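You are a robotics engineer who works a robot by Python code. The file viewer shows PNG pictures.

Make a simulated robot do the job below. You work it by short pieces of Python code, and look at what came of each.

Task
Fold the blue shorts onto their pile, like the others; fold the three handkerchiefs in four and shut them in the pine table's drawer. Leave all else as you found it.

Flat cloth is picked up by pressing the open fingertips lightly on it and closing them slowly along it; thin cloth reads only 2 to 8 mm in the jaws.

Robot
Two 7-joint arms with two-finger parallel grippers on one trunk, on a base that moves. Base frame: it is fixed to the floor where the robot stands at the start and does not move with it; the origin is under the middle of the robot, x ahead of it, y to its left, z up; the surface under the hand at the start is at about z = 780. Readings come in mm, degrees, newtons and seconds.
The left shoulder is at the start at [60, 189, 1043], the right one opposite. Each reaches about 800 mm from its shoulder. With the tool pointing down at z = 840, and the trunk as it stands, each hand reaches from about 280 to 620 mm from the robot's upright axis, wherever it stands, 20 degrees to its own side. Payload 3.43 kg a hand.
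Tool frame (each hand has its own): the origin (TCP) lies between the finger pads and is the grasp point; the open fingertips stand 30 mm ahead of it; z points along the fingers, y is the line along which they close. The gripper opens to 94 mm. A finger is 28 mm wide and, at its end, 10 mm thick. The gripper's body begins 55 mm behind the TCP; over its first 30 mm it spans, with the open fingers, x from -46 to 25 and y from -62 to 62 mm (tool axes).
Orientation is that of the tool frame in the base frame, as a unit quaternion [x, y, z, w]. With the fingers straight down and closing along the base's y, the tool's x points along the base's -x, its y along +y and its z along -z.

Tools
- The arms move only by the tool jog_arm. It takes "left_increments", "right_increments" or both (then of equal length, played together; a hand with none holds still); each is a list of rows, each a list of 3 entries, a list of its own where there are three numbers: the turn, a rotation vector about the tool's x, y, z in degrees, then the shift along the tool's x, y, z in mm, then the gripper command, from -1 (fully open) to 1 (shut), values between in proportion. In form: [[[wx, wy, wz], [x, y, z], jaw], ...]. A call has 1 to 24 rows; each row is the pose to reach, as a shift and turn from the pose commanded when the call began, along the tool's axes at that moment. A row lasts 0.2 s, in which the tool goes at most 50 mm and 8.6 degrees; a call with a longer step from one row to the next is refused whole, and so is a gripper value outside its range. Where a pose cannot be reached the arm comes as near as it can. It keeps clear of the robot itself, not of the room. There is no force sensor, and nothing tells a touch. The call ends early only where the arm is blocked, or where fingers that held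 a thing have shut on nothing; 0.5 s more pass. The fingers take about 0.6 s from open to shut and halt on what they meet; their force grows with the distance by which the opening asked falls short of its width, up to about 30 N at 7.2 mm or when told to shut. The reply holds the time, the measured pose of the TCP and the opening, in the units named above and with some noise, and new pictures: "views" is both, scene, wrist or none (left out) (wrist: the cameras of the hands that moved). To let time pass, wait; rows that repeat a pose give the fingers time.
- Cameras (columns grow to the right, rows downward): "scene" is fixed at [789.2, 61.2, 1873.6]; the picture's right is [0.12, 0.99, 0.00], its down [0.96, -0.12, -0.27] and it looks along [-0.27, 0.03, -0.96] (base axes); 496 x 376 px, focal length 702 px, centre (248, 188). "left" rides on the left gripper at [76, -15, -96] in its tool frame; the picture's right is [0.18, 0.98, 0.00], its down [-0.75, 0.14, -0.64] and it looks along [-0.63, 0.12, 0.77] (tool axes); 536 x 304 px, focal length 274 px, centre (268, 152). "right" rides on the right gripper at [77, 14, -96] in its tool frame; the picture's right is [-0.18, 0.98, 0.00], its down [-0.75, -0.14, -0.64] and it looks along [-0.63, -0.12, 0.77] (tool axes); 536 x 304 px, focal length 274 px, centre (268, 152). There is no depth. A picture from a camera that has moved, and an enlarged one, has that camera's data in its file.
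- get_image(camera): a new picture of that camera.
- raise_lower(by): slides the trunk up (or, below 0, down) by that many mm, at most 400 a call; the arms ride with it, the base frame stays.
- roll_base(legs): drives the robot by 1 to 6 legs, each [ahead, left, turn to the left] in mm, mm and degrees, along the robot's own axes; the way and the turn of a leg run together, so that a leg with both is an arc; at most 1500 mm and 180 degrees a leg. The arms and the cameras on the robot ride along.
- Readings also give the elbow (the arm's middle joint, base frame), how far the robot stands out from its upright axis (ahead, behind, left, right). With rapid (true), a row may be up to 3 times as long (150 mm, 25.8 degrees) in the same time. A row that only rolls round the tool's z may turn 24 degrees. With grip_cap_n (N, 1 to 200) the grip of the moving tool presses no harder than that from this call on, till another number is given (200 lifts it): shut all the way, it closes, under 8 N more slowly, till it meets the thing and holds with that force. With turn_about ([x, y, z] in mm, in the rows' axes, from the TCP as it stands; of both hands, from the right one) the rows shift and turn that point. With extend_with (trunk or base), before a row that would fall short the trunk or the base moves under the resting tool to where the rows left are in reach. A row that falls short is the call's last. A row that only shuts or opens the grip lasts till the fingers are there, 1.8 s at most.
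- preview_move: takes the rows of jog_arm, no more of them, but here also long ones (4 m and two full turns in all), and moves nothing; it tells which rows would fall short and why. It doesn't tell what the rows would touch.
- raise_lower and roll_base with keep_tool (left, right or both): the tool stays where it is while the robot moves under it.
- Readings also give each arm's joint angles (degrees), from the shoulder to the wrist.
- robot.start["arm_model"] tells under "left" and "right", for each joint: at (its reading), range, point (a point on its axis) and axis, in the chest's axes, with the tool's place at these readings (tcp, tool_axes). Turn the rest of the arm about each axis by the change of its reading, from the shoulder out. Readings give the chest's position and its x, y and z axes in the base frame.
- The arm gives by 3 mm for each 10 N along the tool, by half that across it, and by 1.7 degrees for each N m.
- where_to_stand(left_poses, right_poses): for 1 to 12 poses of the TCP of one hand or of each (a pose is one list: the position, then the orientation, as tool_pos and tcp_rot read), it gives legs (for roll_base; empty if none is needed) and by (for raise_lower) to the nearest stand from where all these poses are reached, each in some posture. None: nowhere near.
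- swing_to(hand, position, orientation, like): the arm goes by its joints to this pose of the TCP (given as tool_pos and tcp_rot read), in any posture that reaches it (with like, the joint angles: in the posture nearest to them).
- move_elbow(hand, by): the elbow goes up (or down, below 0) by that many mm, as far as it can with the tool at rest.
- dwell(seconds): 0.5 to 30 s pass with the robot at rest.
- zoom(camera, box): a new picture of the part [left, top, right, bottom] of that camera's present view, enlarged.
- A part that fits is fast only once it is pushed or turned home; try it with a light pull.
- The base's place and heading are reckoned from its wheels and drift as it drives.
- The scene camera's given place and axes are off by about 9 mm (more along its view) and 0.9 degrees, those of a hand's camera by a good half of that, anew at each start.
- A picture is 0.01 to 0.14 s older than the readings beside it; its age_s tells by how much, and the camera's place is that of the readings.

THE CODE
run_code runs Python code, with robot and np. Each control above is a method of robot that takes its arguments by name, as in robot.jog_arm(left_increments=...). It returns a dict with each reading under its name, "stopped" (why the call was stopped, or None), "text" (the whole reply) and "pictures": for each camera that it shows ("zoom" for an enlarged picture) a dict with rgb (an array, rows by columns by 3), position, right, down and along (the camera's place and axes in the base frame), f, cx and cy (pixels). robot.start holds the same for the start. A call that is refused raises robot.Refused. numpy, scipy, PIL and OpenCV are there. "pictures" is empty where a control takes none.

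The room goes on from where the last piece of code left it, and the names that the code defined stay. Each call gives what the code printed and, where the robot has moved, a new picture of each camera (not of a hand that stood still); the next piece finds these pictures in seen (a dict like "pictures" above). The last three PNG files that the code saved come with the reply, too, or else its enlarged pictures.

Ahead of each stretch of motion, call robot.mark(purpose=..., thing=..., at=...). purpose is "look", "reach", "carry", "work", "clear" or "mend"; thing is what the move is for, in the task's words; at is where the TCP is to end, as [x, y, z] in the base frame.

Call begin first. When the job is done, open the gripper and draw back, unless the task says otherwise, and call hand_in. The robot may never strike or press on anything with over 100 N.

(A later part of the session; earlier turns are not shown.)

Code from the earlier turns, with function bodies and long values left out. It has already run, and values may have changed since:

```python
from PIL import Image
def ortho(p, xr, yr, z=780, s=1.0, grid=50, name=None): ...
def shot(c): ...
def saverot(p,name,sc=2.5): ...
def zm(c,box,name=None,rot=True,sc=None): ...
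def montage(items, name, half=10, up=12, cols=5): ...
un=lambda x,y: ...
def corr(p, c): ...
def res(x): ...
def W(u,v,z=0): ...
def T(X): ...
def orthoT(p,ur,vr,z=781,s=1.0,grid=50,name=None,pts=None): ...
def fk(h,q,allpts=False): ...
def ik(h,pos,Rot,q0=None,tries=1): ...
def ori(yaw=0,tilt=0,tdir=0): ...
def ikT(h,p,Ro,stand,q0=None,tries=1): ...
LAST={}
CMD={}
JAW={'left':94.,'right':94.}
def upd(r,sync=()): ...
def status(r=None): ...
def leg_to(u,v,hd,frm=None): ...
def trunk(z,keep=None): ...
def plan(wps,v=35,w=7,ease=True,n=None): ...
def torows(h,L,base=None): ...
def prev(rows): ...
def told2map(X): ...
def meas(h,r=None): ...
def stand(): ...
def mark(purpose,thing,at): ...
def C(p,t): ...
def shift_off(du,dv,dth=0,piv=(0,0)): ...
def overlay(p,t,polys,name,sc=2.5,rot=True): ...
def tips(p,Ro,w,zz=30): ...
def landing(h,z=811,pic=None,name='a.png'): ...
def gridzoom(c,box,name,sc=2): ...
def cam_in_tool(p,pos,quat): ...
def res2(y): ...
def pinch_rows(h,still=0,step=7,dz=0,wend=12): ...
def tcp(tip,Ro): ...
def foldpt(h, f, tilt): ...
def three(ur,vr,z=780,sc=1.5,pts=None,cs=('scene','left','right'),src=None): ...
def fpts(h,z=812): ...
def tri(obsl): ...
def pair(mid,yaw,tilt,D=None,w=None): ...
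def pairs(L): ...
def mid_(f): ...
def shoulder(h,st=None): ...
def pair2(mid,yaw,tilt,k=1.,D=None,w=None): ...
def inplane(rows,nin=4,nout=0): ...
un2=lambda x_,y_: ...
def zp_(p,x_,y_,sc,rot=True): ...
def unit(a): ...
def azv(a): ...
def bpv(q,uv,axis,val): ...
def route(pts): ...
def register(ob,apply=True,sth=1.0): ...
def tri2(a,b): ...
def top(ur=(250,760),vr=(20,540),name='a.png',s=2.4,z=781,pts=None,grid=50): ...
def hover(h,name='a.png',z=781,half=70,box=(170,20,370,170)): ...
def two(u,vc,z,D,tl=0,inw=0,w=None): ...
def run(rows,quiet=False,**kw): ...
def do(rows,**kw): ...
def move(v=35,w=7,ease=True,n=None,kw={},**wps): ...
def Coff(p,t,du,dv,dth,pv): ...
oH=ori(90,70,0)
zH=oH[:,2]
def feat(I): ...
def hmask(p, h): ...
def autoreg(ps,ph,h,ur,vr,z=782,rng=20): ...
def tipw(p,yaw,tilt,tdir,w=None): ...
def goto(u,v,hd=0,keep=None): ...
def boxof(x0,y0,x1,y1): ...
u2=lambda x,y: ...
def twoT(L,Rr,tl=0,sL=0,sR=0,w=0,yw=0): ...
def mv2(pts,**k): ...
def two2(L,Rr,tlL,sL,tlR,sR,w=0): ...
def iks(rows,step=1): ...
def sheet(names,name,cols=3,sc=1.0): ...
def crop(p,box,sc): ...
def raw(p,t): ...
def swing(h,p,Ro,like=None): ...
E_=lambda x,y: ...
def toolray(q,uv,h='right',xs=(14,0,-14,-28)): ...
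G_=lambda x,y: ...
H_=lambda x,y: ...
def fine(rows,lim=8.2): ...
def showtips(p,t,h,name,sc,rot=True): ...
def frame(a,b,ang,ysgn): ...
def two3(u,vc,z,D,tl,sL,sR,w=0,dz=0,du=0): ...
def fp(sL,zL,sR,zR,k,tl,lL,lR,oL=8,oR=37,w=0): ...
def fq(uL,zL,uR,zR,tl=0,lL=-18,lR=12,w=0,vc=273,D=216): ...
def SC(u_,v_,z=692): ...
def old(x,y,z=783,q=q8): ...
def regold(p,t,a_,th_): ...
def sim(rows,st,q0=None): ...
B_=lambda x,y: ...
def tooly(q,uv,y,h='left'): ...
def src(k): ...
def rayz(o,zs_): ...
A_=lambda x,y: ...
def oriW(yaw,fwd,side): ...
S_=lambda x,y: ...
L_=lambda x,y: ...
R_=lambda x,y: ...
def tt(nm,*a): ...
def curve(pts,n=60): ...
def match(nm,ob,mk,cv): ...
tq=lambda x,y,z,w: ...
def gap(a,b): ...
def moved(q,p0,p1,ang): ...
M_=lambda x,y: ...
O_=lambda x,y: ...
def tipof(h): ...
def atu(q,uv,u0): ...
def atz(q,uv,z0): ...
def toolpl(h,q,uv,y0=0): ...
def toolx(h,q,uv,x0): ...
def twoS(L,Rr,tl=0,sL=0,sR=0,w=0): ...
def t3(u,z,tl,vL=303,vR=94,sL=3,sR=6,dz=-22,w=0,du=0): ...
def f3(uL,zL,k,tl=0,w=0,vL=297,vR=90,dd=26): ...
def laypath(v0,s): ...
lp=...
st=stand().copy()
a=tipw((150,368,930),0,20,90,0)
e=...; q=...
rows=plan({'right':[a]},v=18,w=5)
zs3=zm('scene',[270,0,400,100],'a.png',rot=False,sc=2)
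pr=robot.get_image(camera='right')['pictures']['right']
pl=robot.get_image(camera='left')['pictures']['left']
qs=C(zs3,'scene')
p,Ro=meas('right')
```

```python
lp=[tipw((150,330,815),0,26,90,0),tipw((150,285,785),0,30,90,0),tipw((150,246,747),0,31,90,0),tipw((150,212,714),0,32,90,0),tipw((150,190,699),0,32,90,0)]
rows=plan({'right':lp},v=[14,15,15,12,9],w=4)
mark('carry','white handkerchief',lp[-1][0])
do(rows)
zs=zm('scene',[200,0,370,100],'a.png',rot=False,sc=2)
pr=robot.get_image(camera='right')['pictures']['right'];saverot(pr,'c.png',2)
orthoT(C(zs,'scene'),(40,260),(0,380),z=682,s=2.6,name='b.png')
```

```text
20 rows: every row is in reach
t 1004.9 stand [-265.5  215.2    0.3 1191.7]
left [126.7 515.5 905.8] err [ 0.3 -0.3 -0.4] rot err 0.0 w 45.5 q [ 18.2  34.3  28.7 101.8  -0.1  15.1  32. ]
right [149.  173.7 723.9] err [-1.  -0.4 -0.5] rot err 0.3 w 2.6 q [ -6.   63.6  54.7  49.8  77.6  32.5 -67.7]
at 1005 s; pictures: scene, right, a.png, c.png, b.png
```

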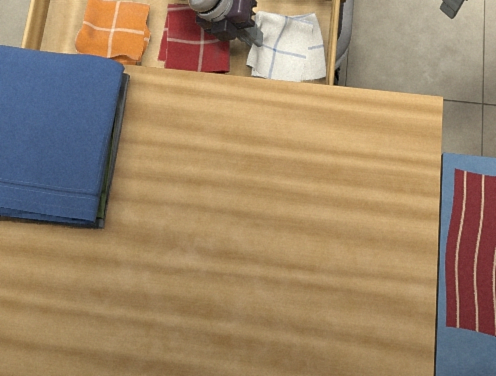

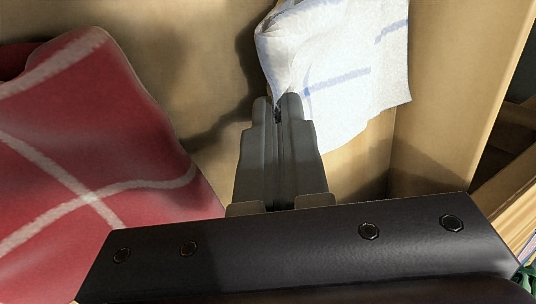

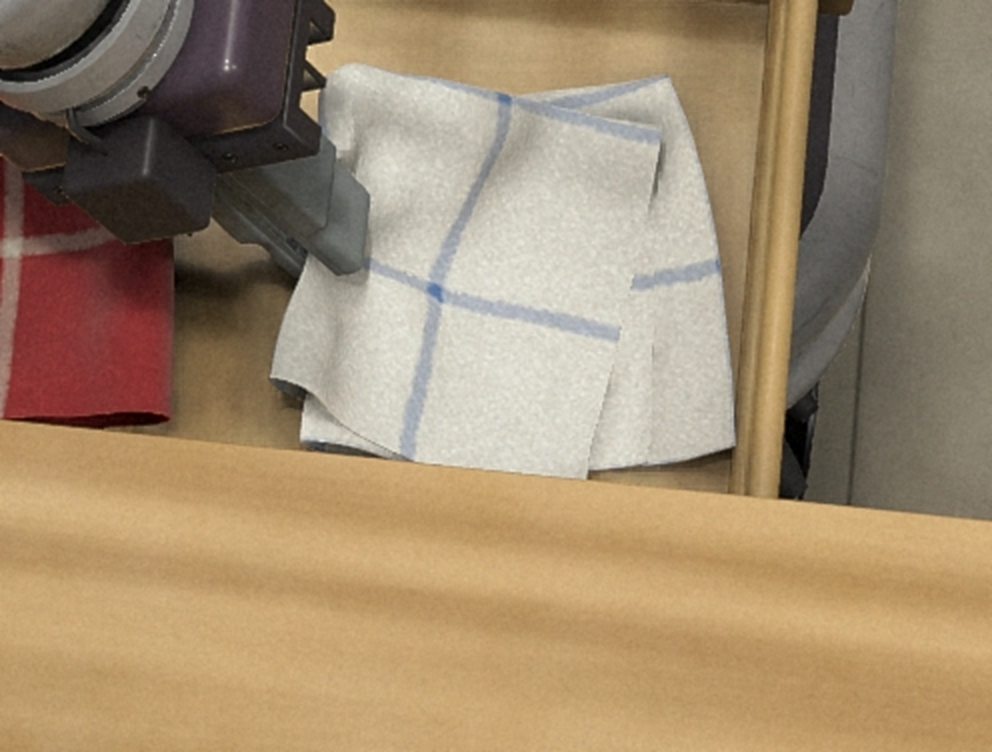

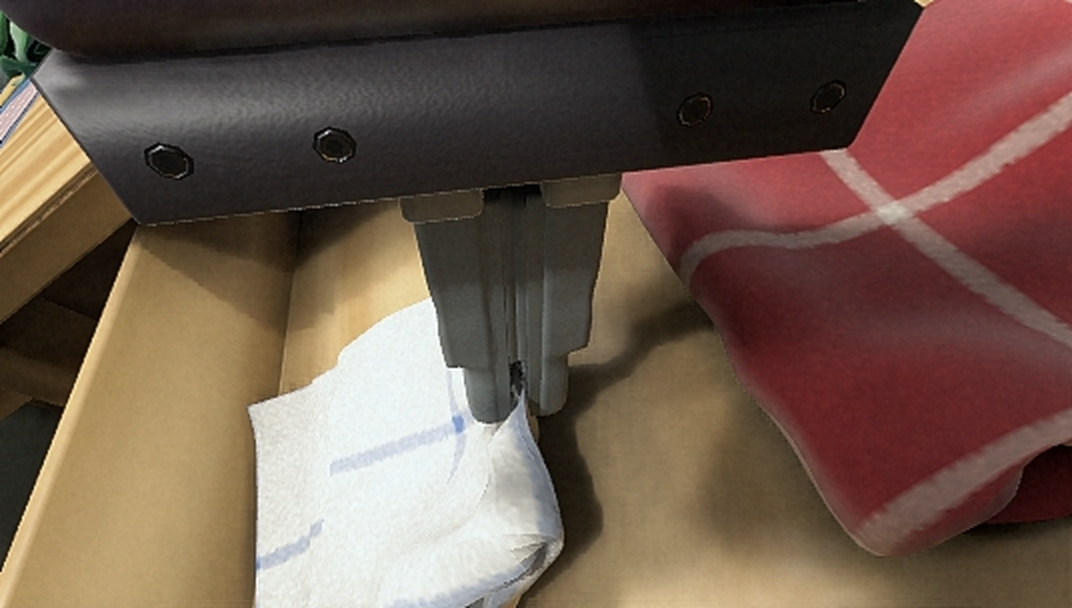

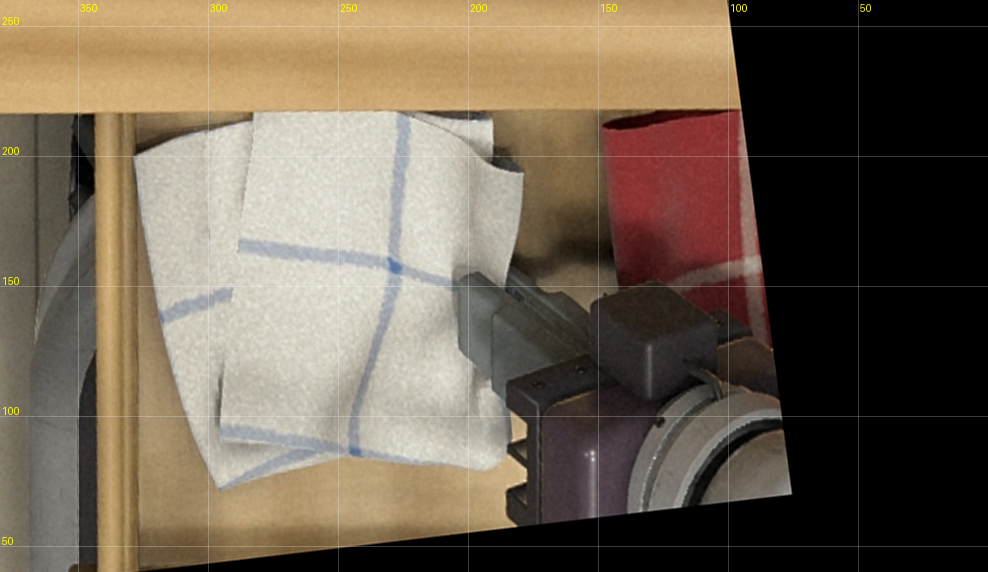

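```python
wp=[tipw((150,188,699),0,32,90,18),tipw((150,165,720),0,30,90,18),tipw((150,165,790),0,14,90,14)]
mark('clear','white handkerchief',wp[-1][0])
rows=plan({'right':wp},v=[6,12,22],w=5)
rows['right']=[(CMD['right'][0],CMD['right'][1],18)]+[(a,b,max(c,14) if i>2 else 18) for i,(a,b,c) in enumerate(rows['right'])]
do(rows)
zs=zm('scene',[200,0,370,100],'a.png',rot=False,sc=2)
pr=robot.get_image(camera='right')['pictures']['right'];saverot(pr,'c.png',2)
orthoT(C(zs,'scene'),(40,260),(0,380),z=682,s=2.6,name='b.png')
```

```text
10 rows: every row is in reach
t 1007.5 stand [-265.5  215.2    0.3 1191.7]
left [126.7 515.7 905.7] err [ 0.4 -0.  -0.5] rot err 0.0 w 45.5 q [ 18.2  34.4  28.7 101.8  -0.1  15.2  32. ]
right [149.3 157.6 819.1] err [-0.7 -0.2 -0. ] rot err 0.4 w 14.4 q [-12.6  43.9  44.6  79.3  58.4  16.1 -43.7]
at 1007 s; pictures: scene, right, a.png, c.png, b.png
```

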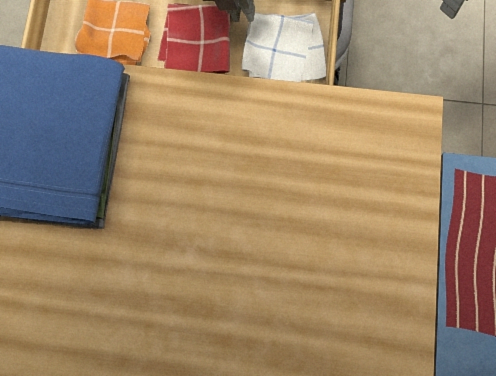

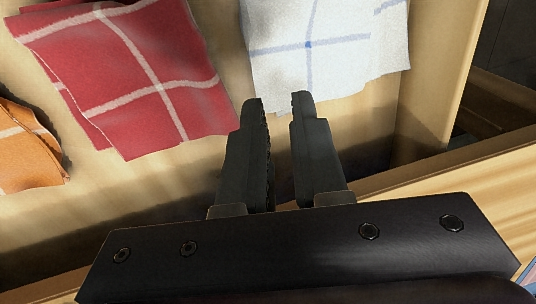

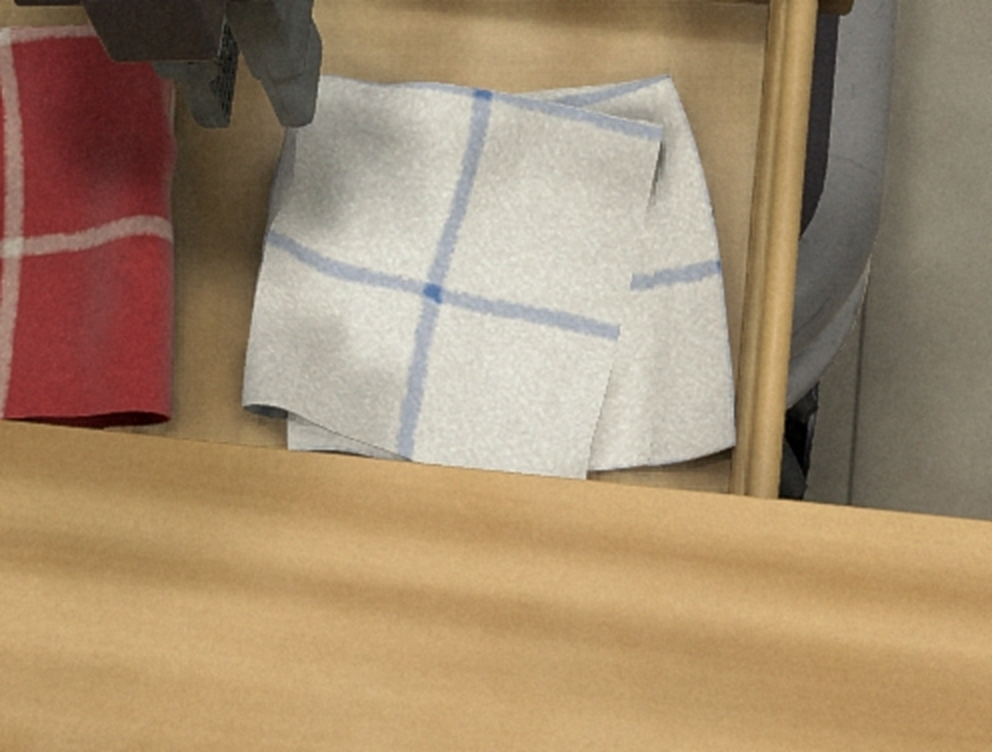

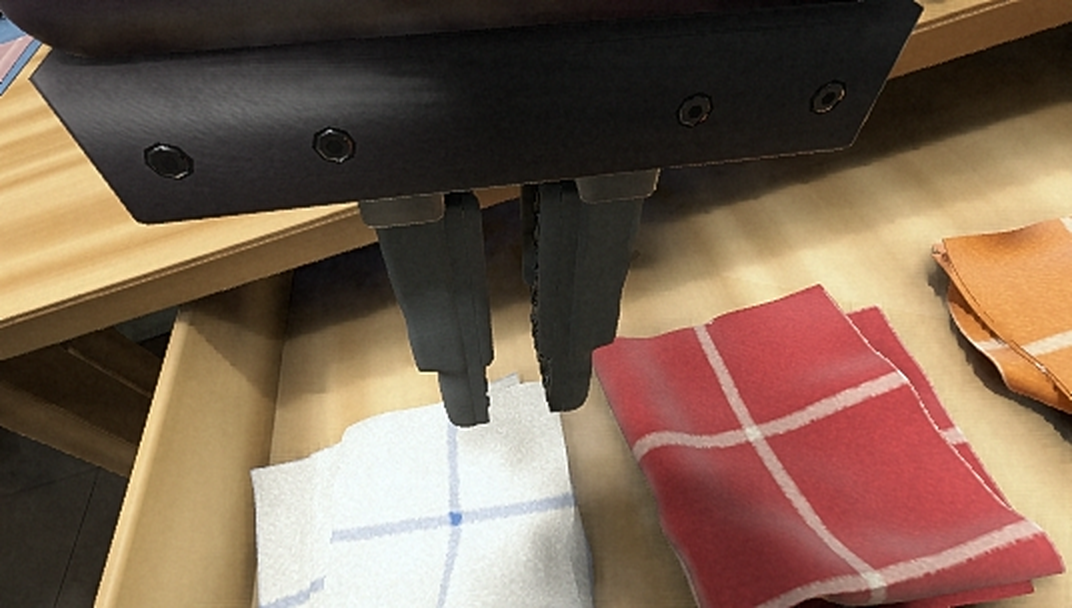

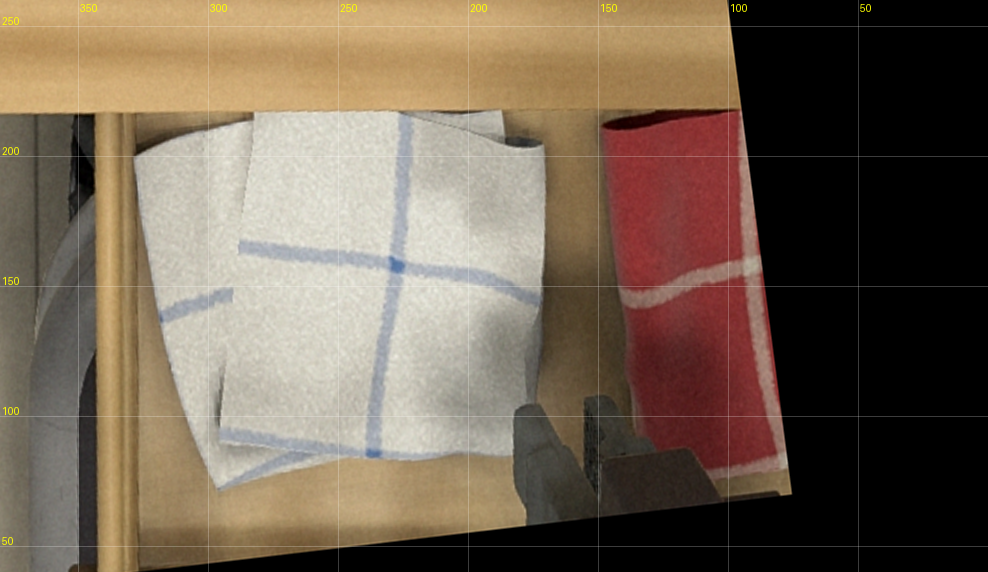

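```python
from PIL import ImageOps,ImageEnhance
zr=zm('right',[225,0,425,130],'c.png',sc=2)
I=orthoT(C(zr,'right'),(100,270),(150,350),z=683,s=4.5,grid=25)
a=np.asarray(I).astype(float);g=a.mean(2);g2=np.clip((g-190)*3.5,0,255);Image.fromarray(np.where(g[...,None]>190,np.repeat(g2[...,None],3,2),a*.6).astype('uint8')).save('a.png')
zs=zm('scene',[238,5,340,85],None,rot=False)
I=orthoT(C(zs,'scene'),(60,230),(150,350),z=683,s=4.5,grid=25)
a=np.asarray(I).astype(float);Image.fromarray(np.clip((a-150)*2.8,0,255).astype('uint8')).save('b.png')
```

```text
at 1007 s; pictures: c.png, a.png, b.png
```

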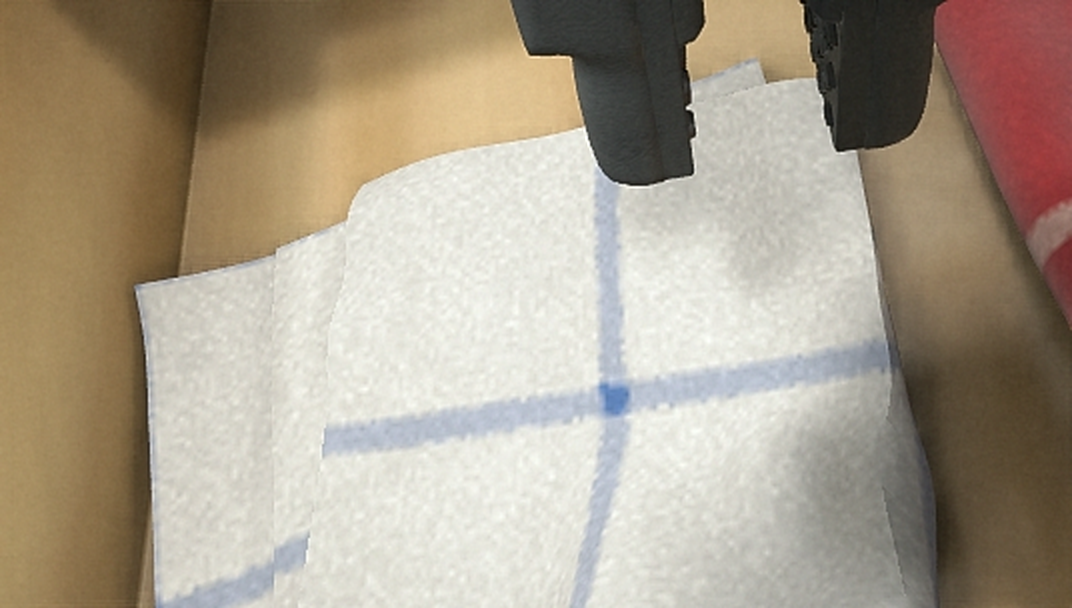

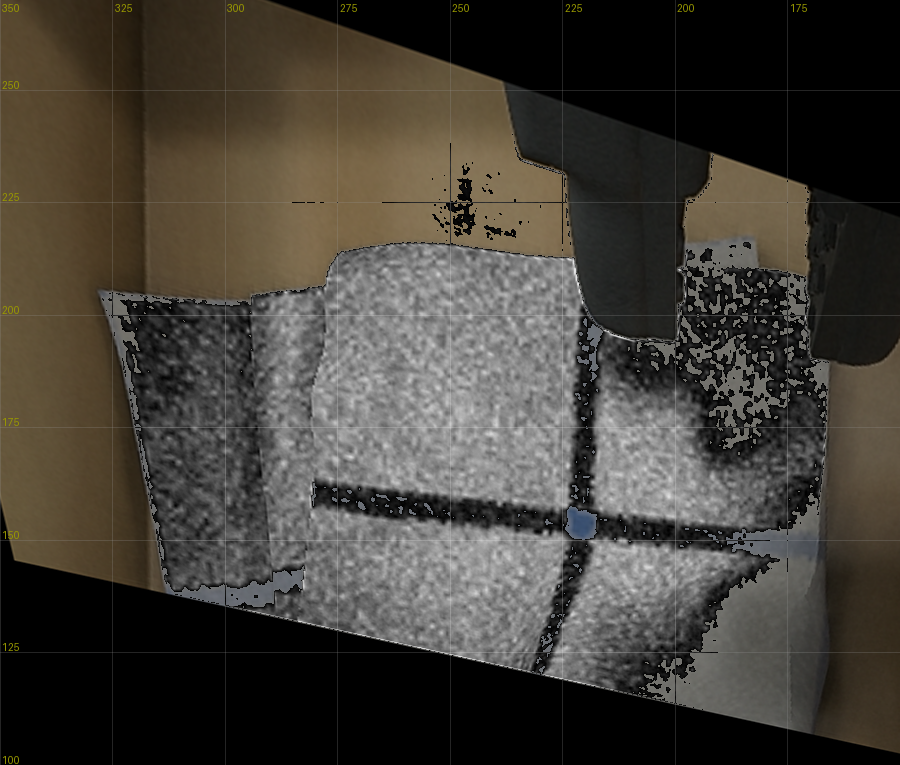

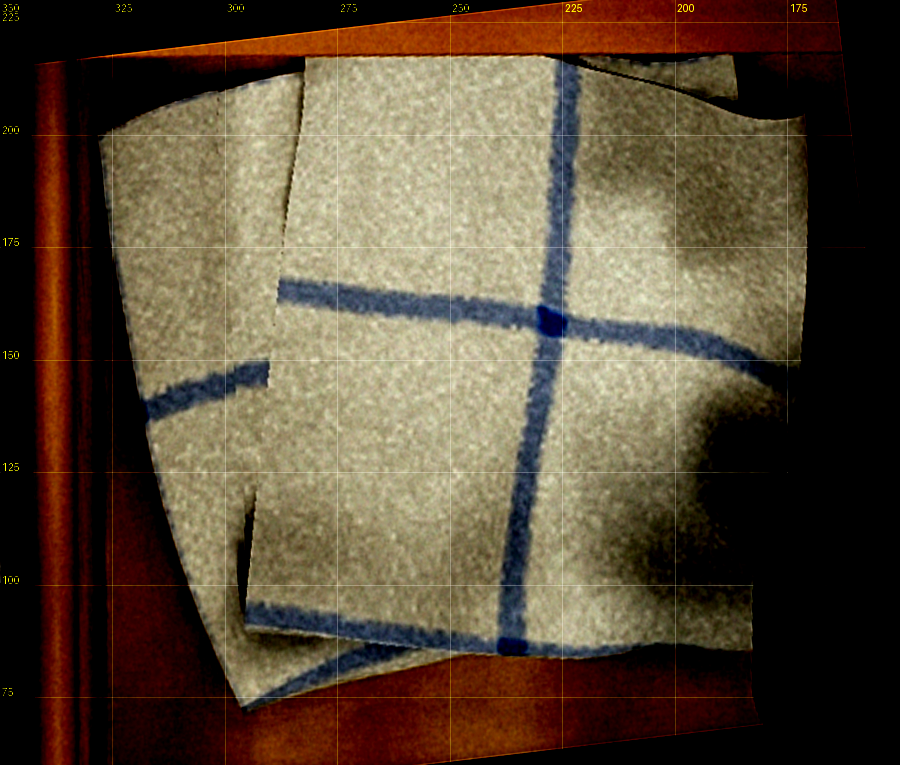

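```python
def look2(sfx=''):
    global zs,zr,pr
    zs=zm('scene',[238,5,340,85],None,rot=False)
    I=orthoT(C(zs,'scene'),(60,230),(150,350),z=683,s=4.5,grid=25)
    a=np.asarray(I).astype(float);Image.fromarray(np.clip((a-90)*1.7,0,255).astype('uint8')).save('b.png')
    pr=robot.get_image(camera='right')['pictures']['right'];saverot(pr,'c.png',2)
wp=[tipw((184,212,730),0,10,90,0),tipw((186,219,695),0,9,90,0),tipw((184,225,685),0,9,90,0)]
mark('work','white handkerchief',wp[-1][0])
do(plan({'right':wp},v=[20,12,4],w=5))
look2()
```

```text
12 rows: every row is in reach
t 1010.1 stand [-265.5  215.2    0.3 1191.7]
left [126.7 515.8 905.7] err [ 0.4  0.1 -0.5] rot err 0.0 w 45.5 q [ 18.2  34.3  28.7 101.8  -0.1  15.1  31.9]
right [183.1 220.1 714.2] err [-0.9 -0.2 -0.4] rot err 0.4 w 0.0 q [-22.4  79.9  16.6  67.   31.6  15.5  -7.7]
at 1010 s; pictures: scene, right, b.png, c.png
```

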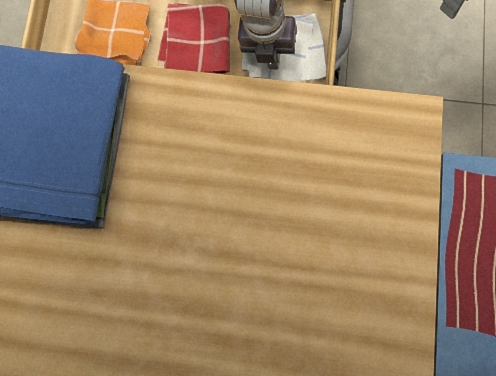

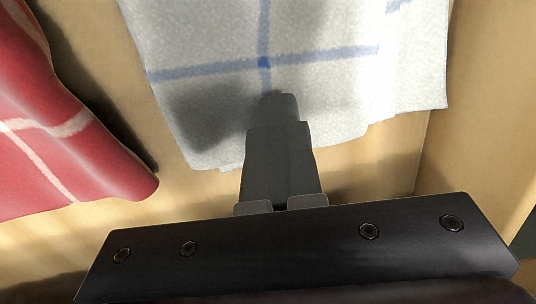

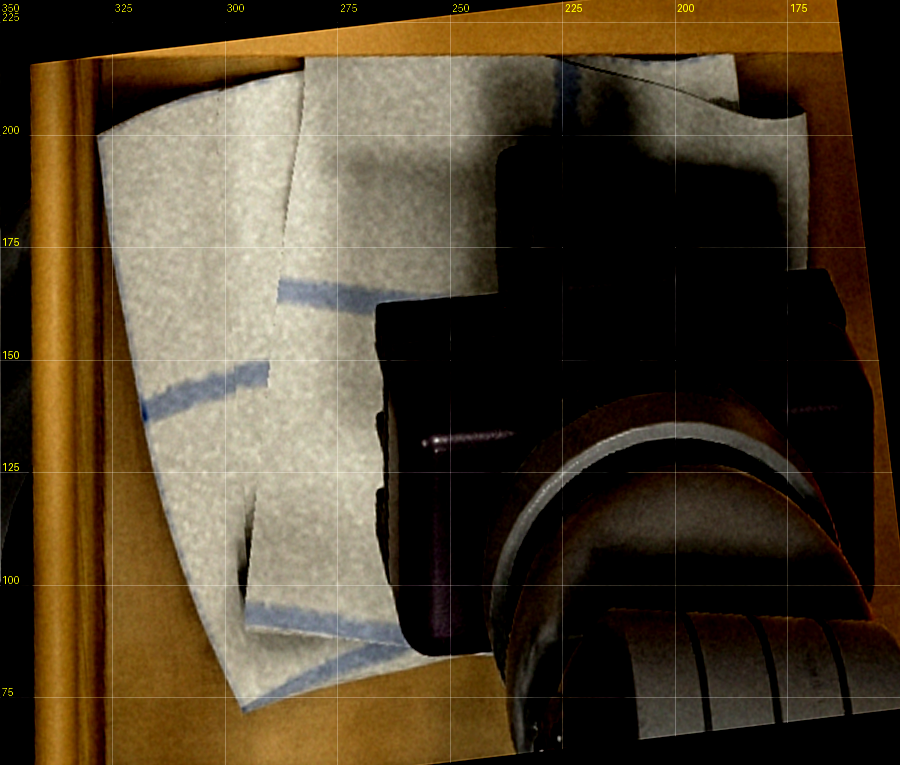

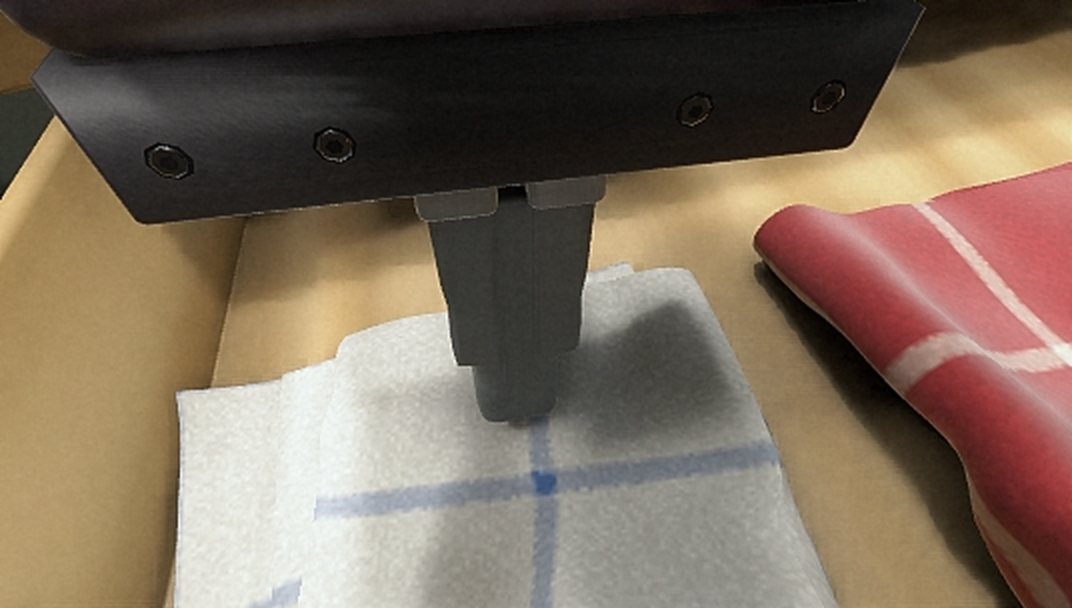

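```python
qa=C(zr,'right');qb=C(pr,'right');p,Ro=meas('right')
for nm,a_,b_ in (('cross',(614,398),(544,482)),('line end',(326,441),(316,508)),('crease',(888,355),(772,453)),('c2',(277,249),(281,376)),('c3',(136,286),(177,392)),('c1',(360,188),(340,346))):
    tt(nm,(qa,zp_(zr,*a_,2)),(qb,zp_(pr,*b_,2)))
```

```text
cross [154.1 221.8 680.3] [[-0.0, -2.0], [0.0, 1.0]] tool [28.9 -3.4 33.9]
line end [160.1 280.4 681.8] [[-1.0, -2.0], [1.0, 1.0]] tool [22.9 54.7 41.2]
crease [146.7 168.1 686. ] [[-0.0, -2.0], [0.0, 1.0]] tool [ 36.3 -55.7  20.2]
c2 [211.9 302.2 669.8] [[-1.0, -0.0], [1.0, 0.0]] tool [-28.9  74.5  56.1]
c3 [207.3 330.  679.5] [[-1.0, 0.0], [1.0, -0.0]] tool [-24.3 103.5  50.7]
c1 [228.  288.1 658.5] [[-2.0, -1.0], [1.0, 1.0]] tool [-45.   58.9  65.1]
at 1010 s; pictures: none, as the robot has not moved
```

```python
wp=[tipw((183.5,227,681.3),0,9,90,0),tipw((181,234,681),0,9,90,0)]
mark('work','white handkerchief',wp[-1][0])
run(plan({'right':wp},v=2.5,w=5))
look2()
```

```text
t 1011.9 stand [-265.5  215.2    0.3 1191.7]
left [126.7 515.9 905.7] err [ 0.4  0.2 -0.5] rot err 0.0 w 45.5 q [ 18.2  34.3  28.7 101.8  -0.1  15.1  31.9]
right [180.4 229.4 709.3] err [-0.6  0.1 -1.3] rot err 0.5 w 0.0 q [-23.8  81.2  15.9  66.1  31.2  15.5  -5.9]
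at 1012 s; pictures: scene, right, b.png, c.png
```

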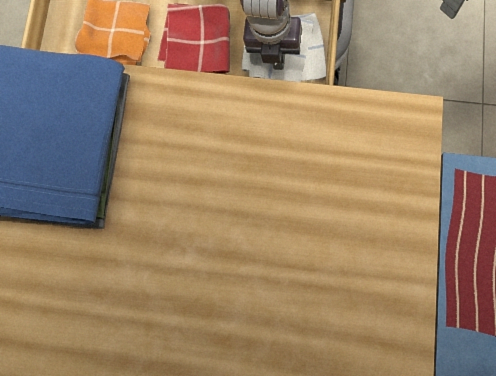

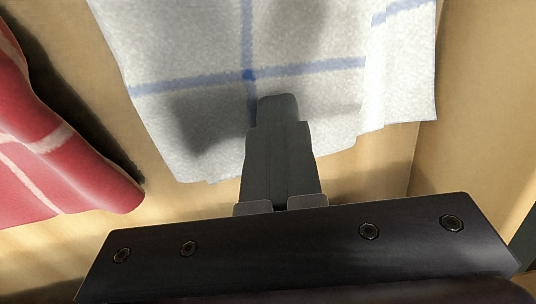

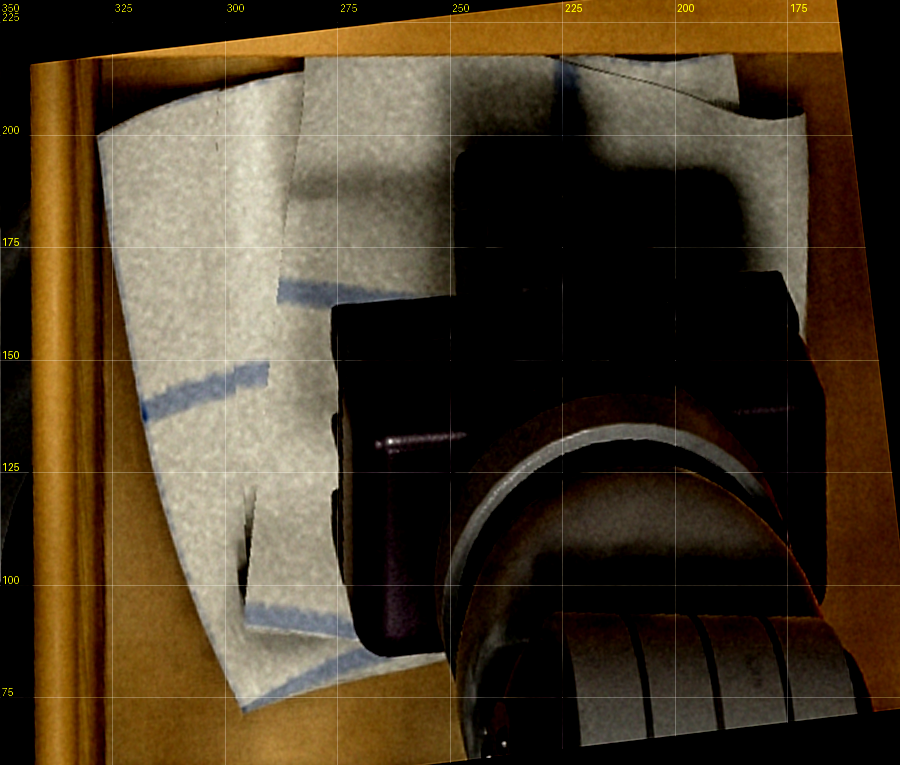

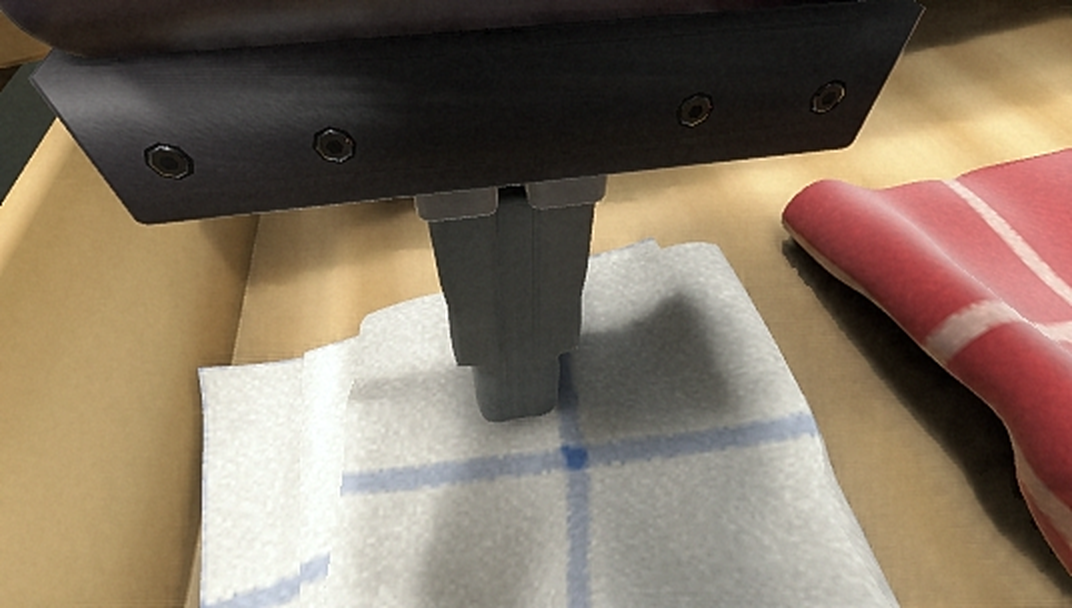

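```python
pr_old=pr;qb=C(pr_old,'right')
wp=[tipw((180.5,235.5,679),0,9,90,0),tipw((179,240,678.8),0,9,90,0)]
run(plan({'right':wp},v=2,w=5))
look2()
```

```text
t 1013.6 stand [-265.5  215.2    0.3 1191.7]
left [126.6 515.8 905.7] err [ 0.3  0.  -0.5] rot err 0.0 w 45.5 q [ 18.2  34.3  28.7 101.8  -0.1  15.1  32. ]
right [178.1 235.2 707.7] err [-0.9 -0.1 -0.7] rot err 0.4 w 0.0 q [-24.6  81.7  15.6  65.8  31.1  15.4  -4.9]
at 1014 s; pictures: scene, right, b.png, c.png
```

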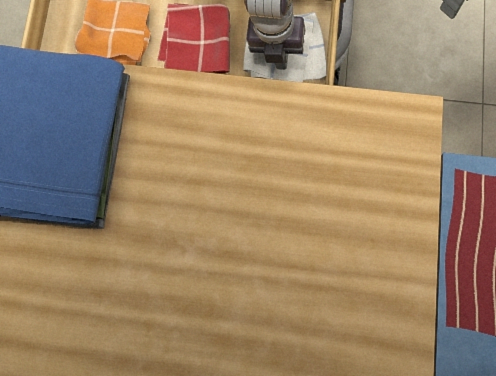

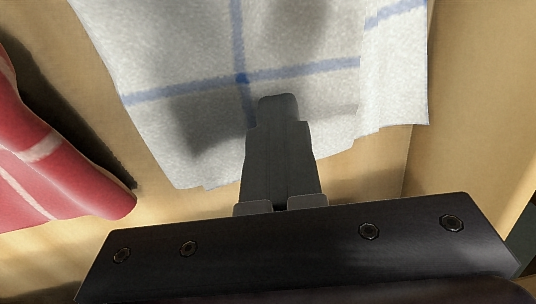

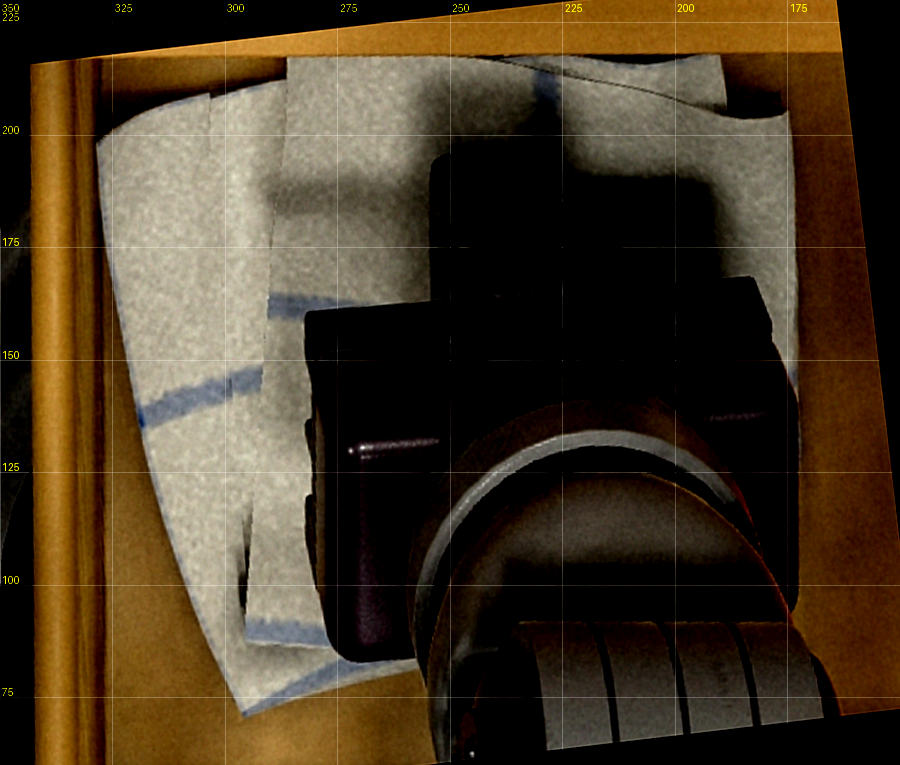

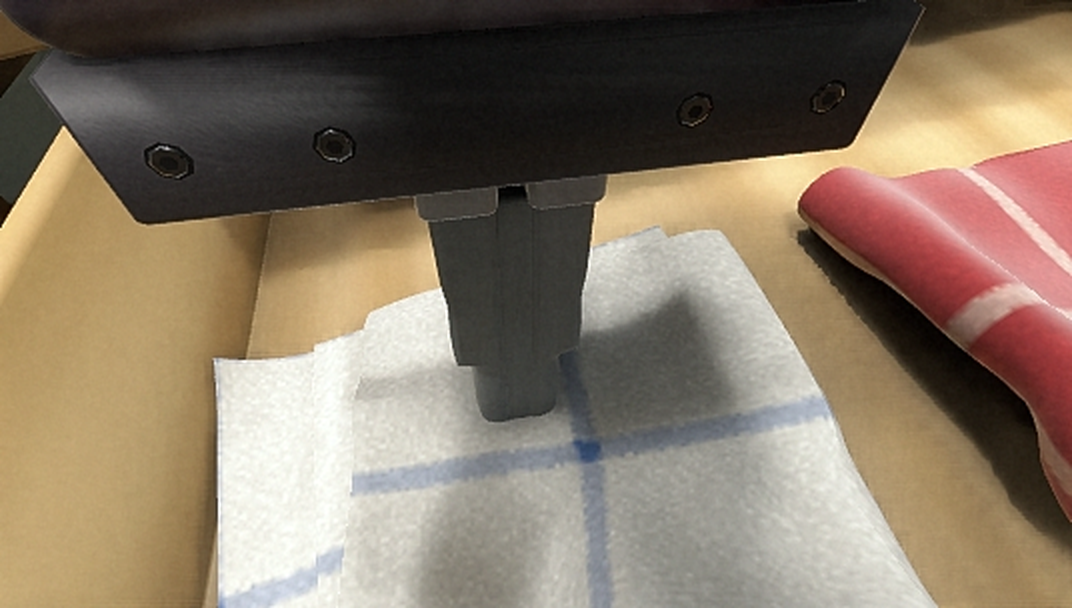

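```python
wp=[tipw((177,250,679.0),0,9,90,0)]
run(plan({'right':wp},v=3,w=5))
look2()
```

```text
t 1014.7 stand [-265.5  215.2    0.3 1191.7]
left [126.7 515.8 905.7] err [ 0.4  0.1 -0.5] rot err 0.0 w 45.5 q [ 18.2  34.3  28.7 101.8  -0.1  15.1  32. ]
right [177.  245.4 708.5] err [-0.   0.1 -0.1] rot err 0.4 w 0.0 q [-25.9  82.2  14.8  65.6  30.1  15.7  -2.7]
at 1015 s; pictures: scene, right, b.png, c.png
```

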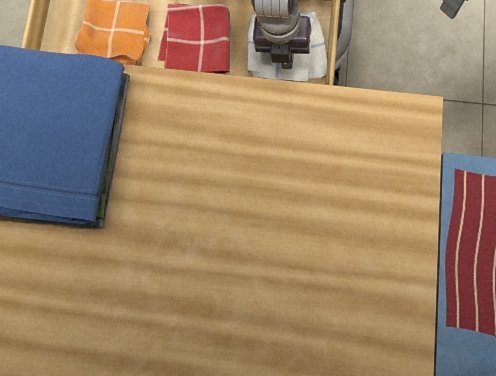

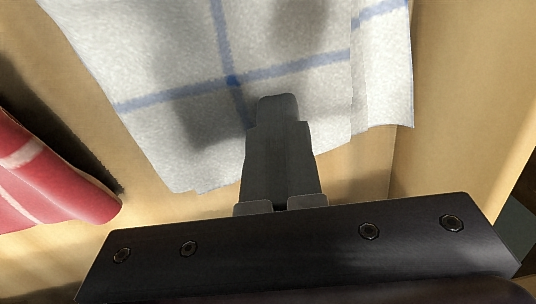

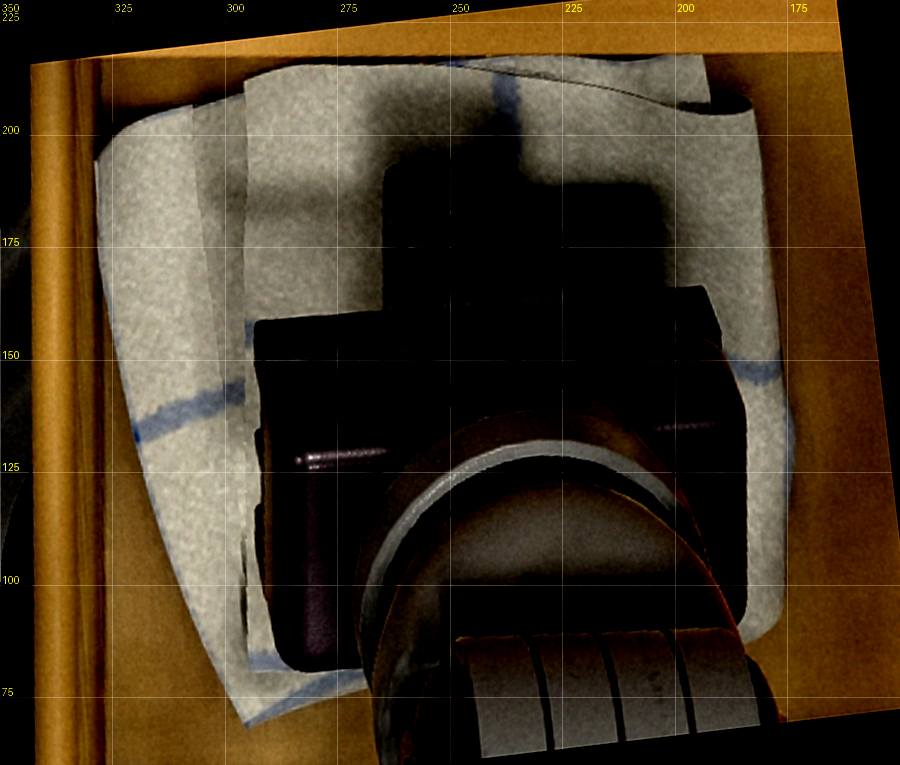

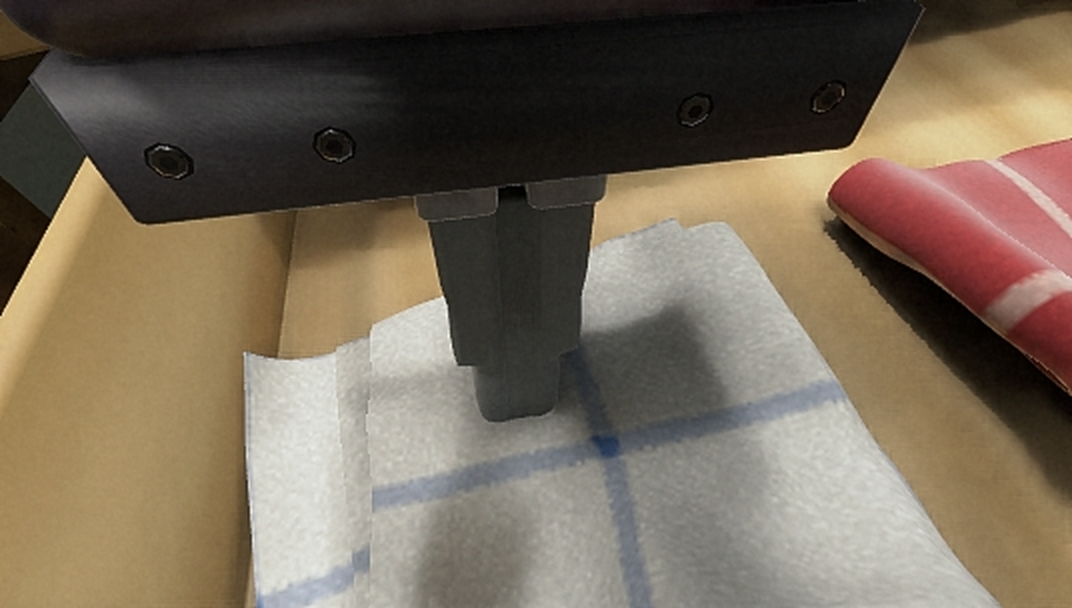

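```python
wp=[tipw((177,250,700),0,9,90,0),tipw((165,190,800),10,5,90,20),tipw((150,70,880),20,0,90,42)]
mark('clear','white handkerchief',wp[-1][0])
rows=plan({'right':wp},v=[12,35,35],w=6)
do(rows)
zs=zm('scene',[60,0,350,100],None,rot=False)
pr=robot.get_image(camera='right')['pictures']['right'];saverot(pr,'c.png',2)
orthoT(C(pr,'right'),(20,280),(-220,350),z=681,s=1.9,name='a.png')
zs=zm('scene',[230,0,350,90],'b.png',rot=False,sc=2)
print(np.round(oH,2),zH)
for k in range(len(globals().get('HIST',[]))): pass
```

```text
11 rows: every row is in reach
t 1017.5 stand [-265.5  215.2    0.3 1191.7]
left [126.7 515.5 905.8] err [ 0.3 -0.3 -0.4] rot err 0.0 w 45.5 q [ 18.2  34.3  28.7 101.8  -0.1  15.2  32. ]
right [148.8  70.  910. ] err [-1.2  0.  -0. ] rot err 0.3 w 42.9 q [ -6.8  38.3  20.6 106.4  -0.5  14.5 -12.3]
[[-0.  -0.3  0.9]
 [-1.   0.   0. ]
 [-0.  -0.9 -0.3]] [ 0.9  0.  -0.3]
at 1018 s; pictures: scene, right, c.png, a.png, b.png
```

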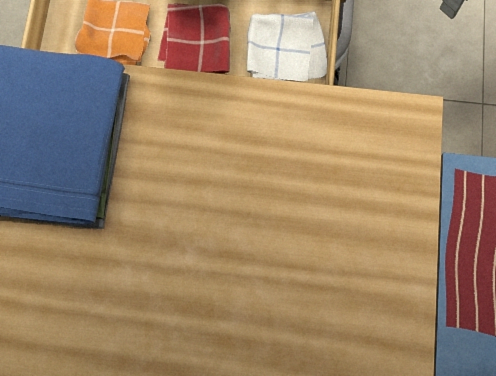

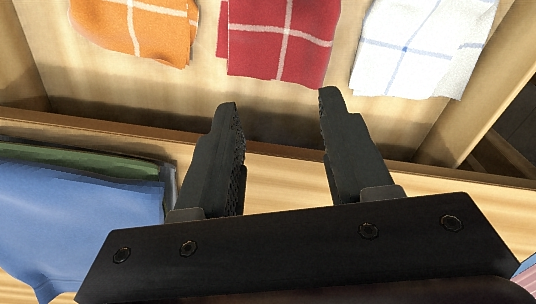

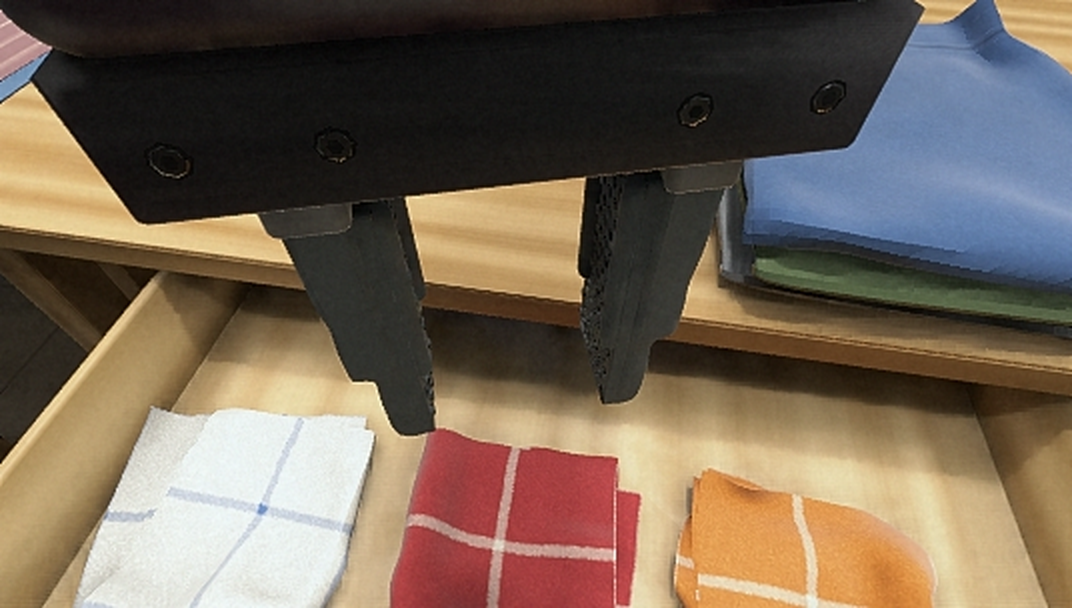

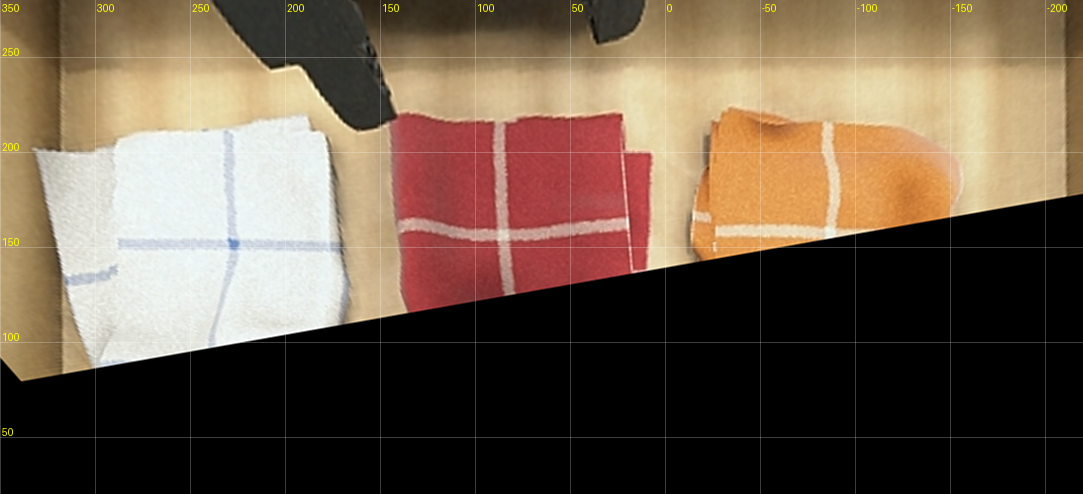

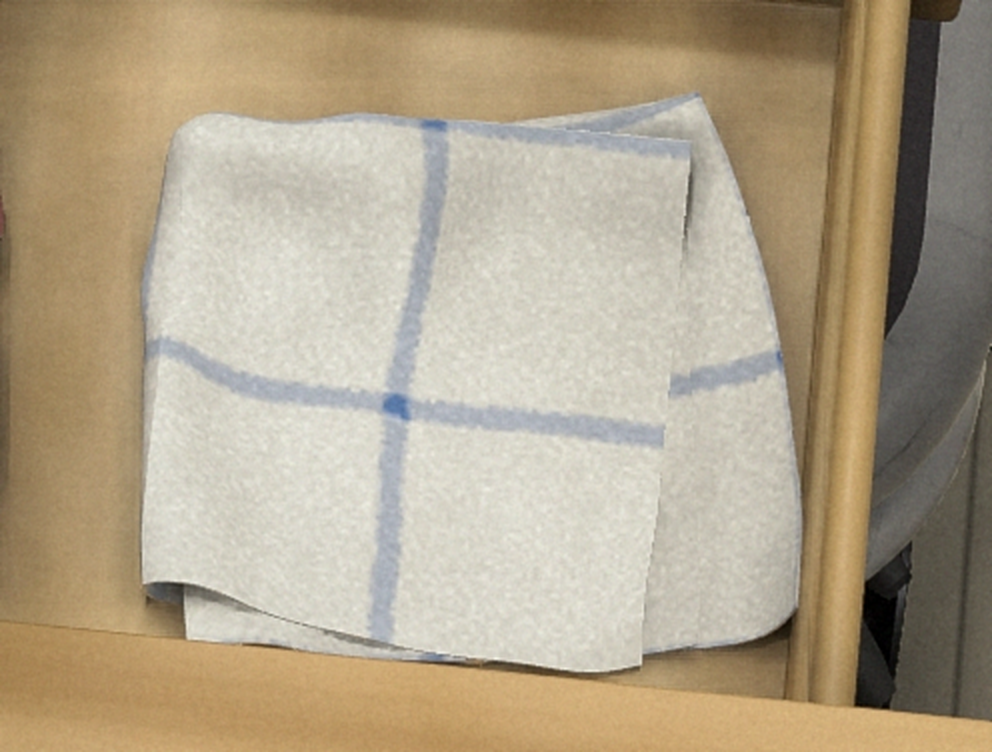

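```python
zs=zm('scene',[65,0,165,76],'a.png',rot=False,sc=2)
zs2=zm('scene',[148,0,248,76],'b.png',rot=False,sc=2)
zr=zm('right',[55,0,245,108],'c.png',sc=2)
```

```text
at 1018 s; pictures: a.png, b.png, c.png
```

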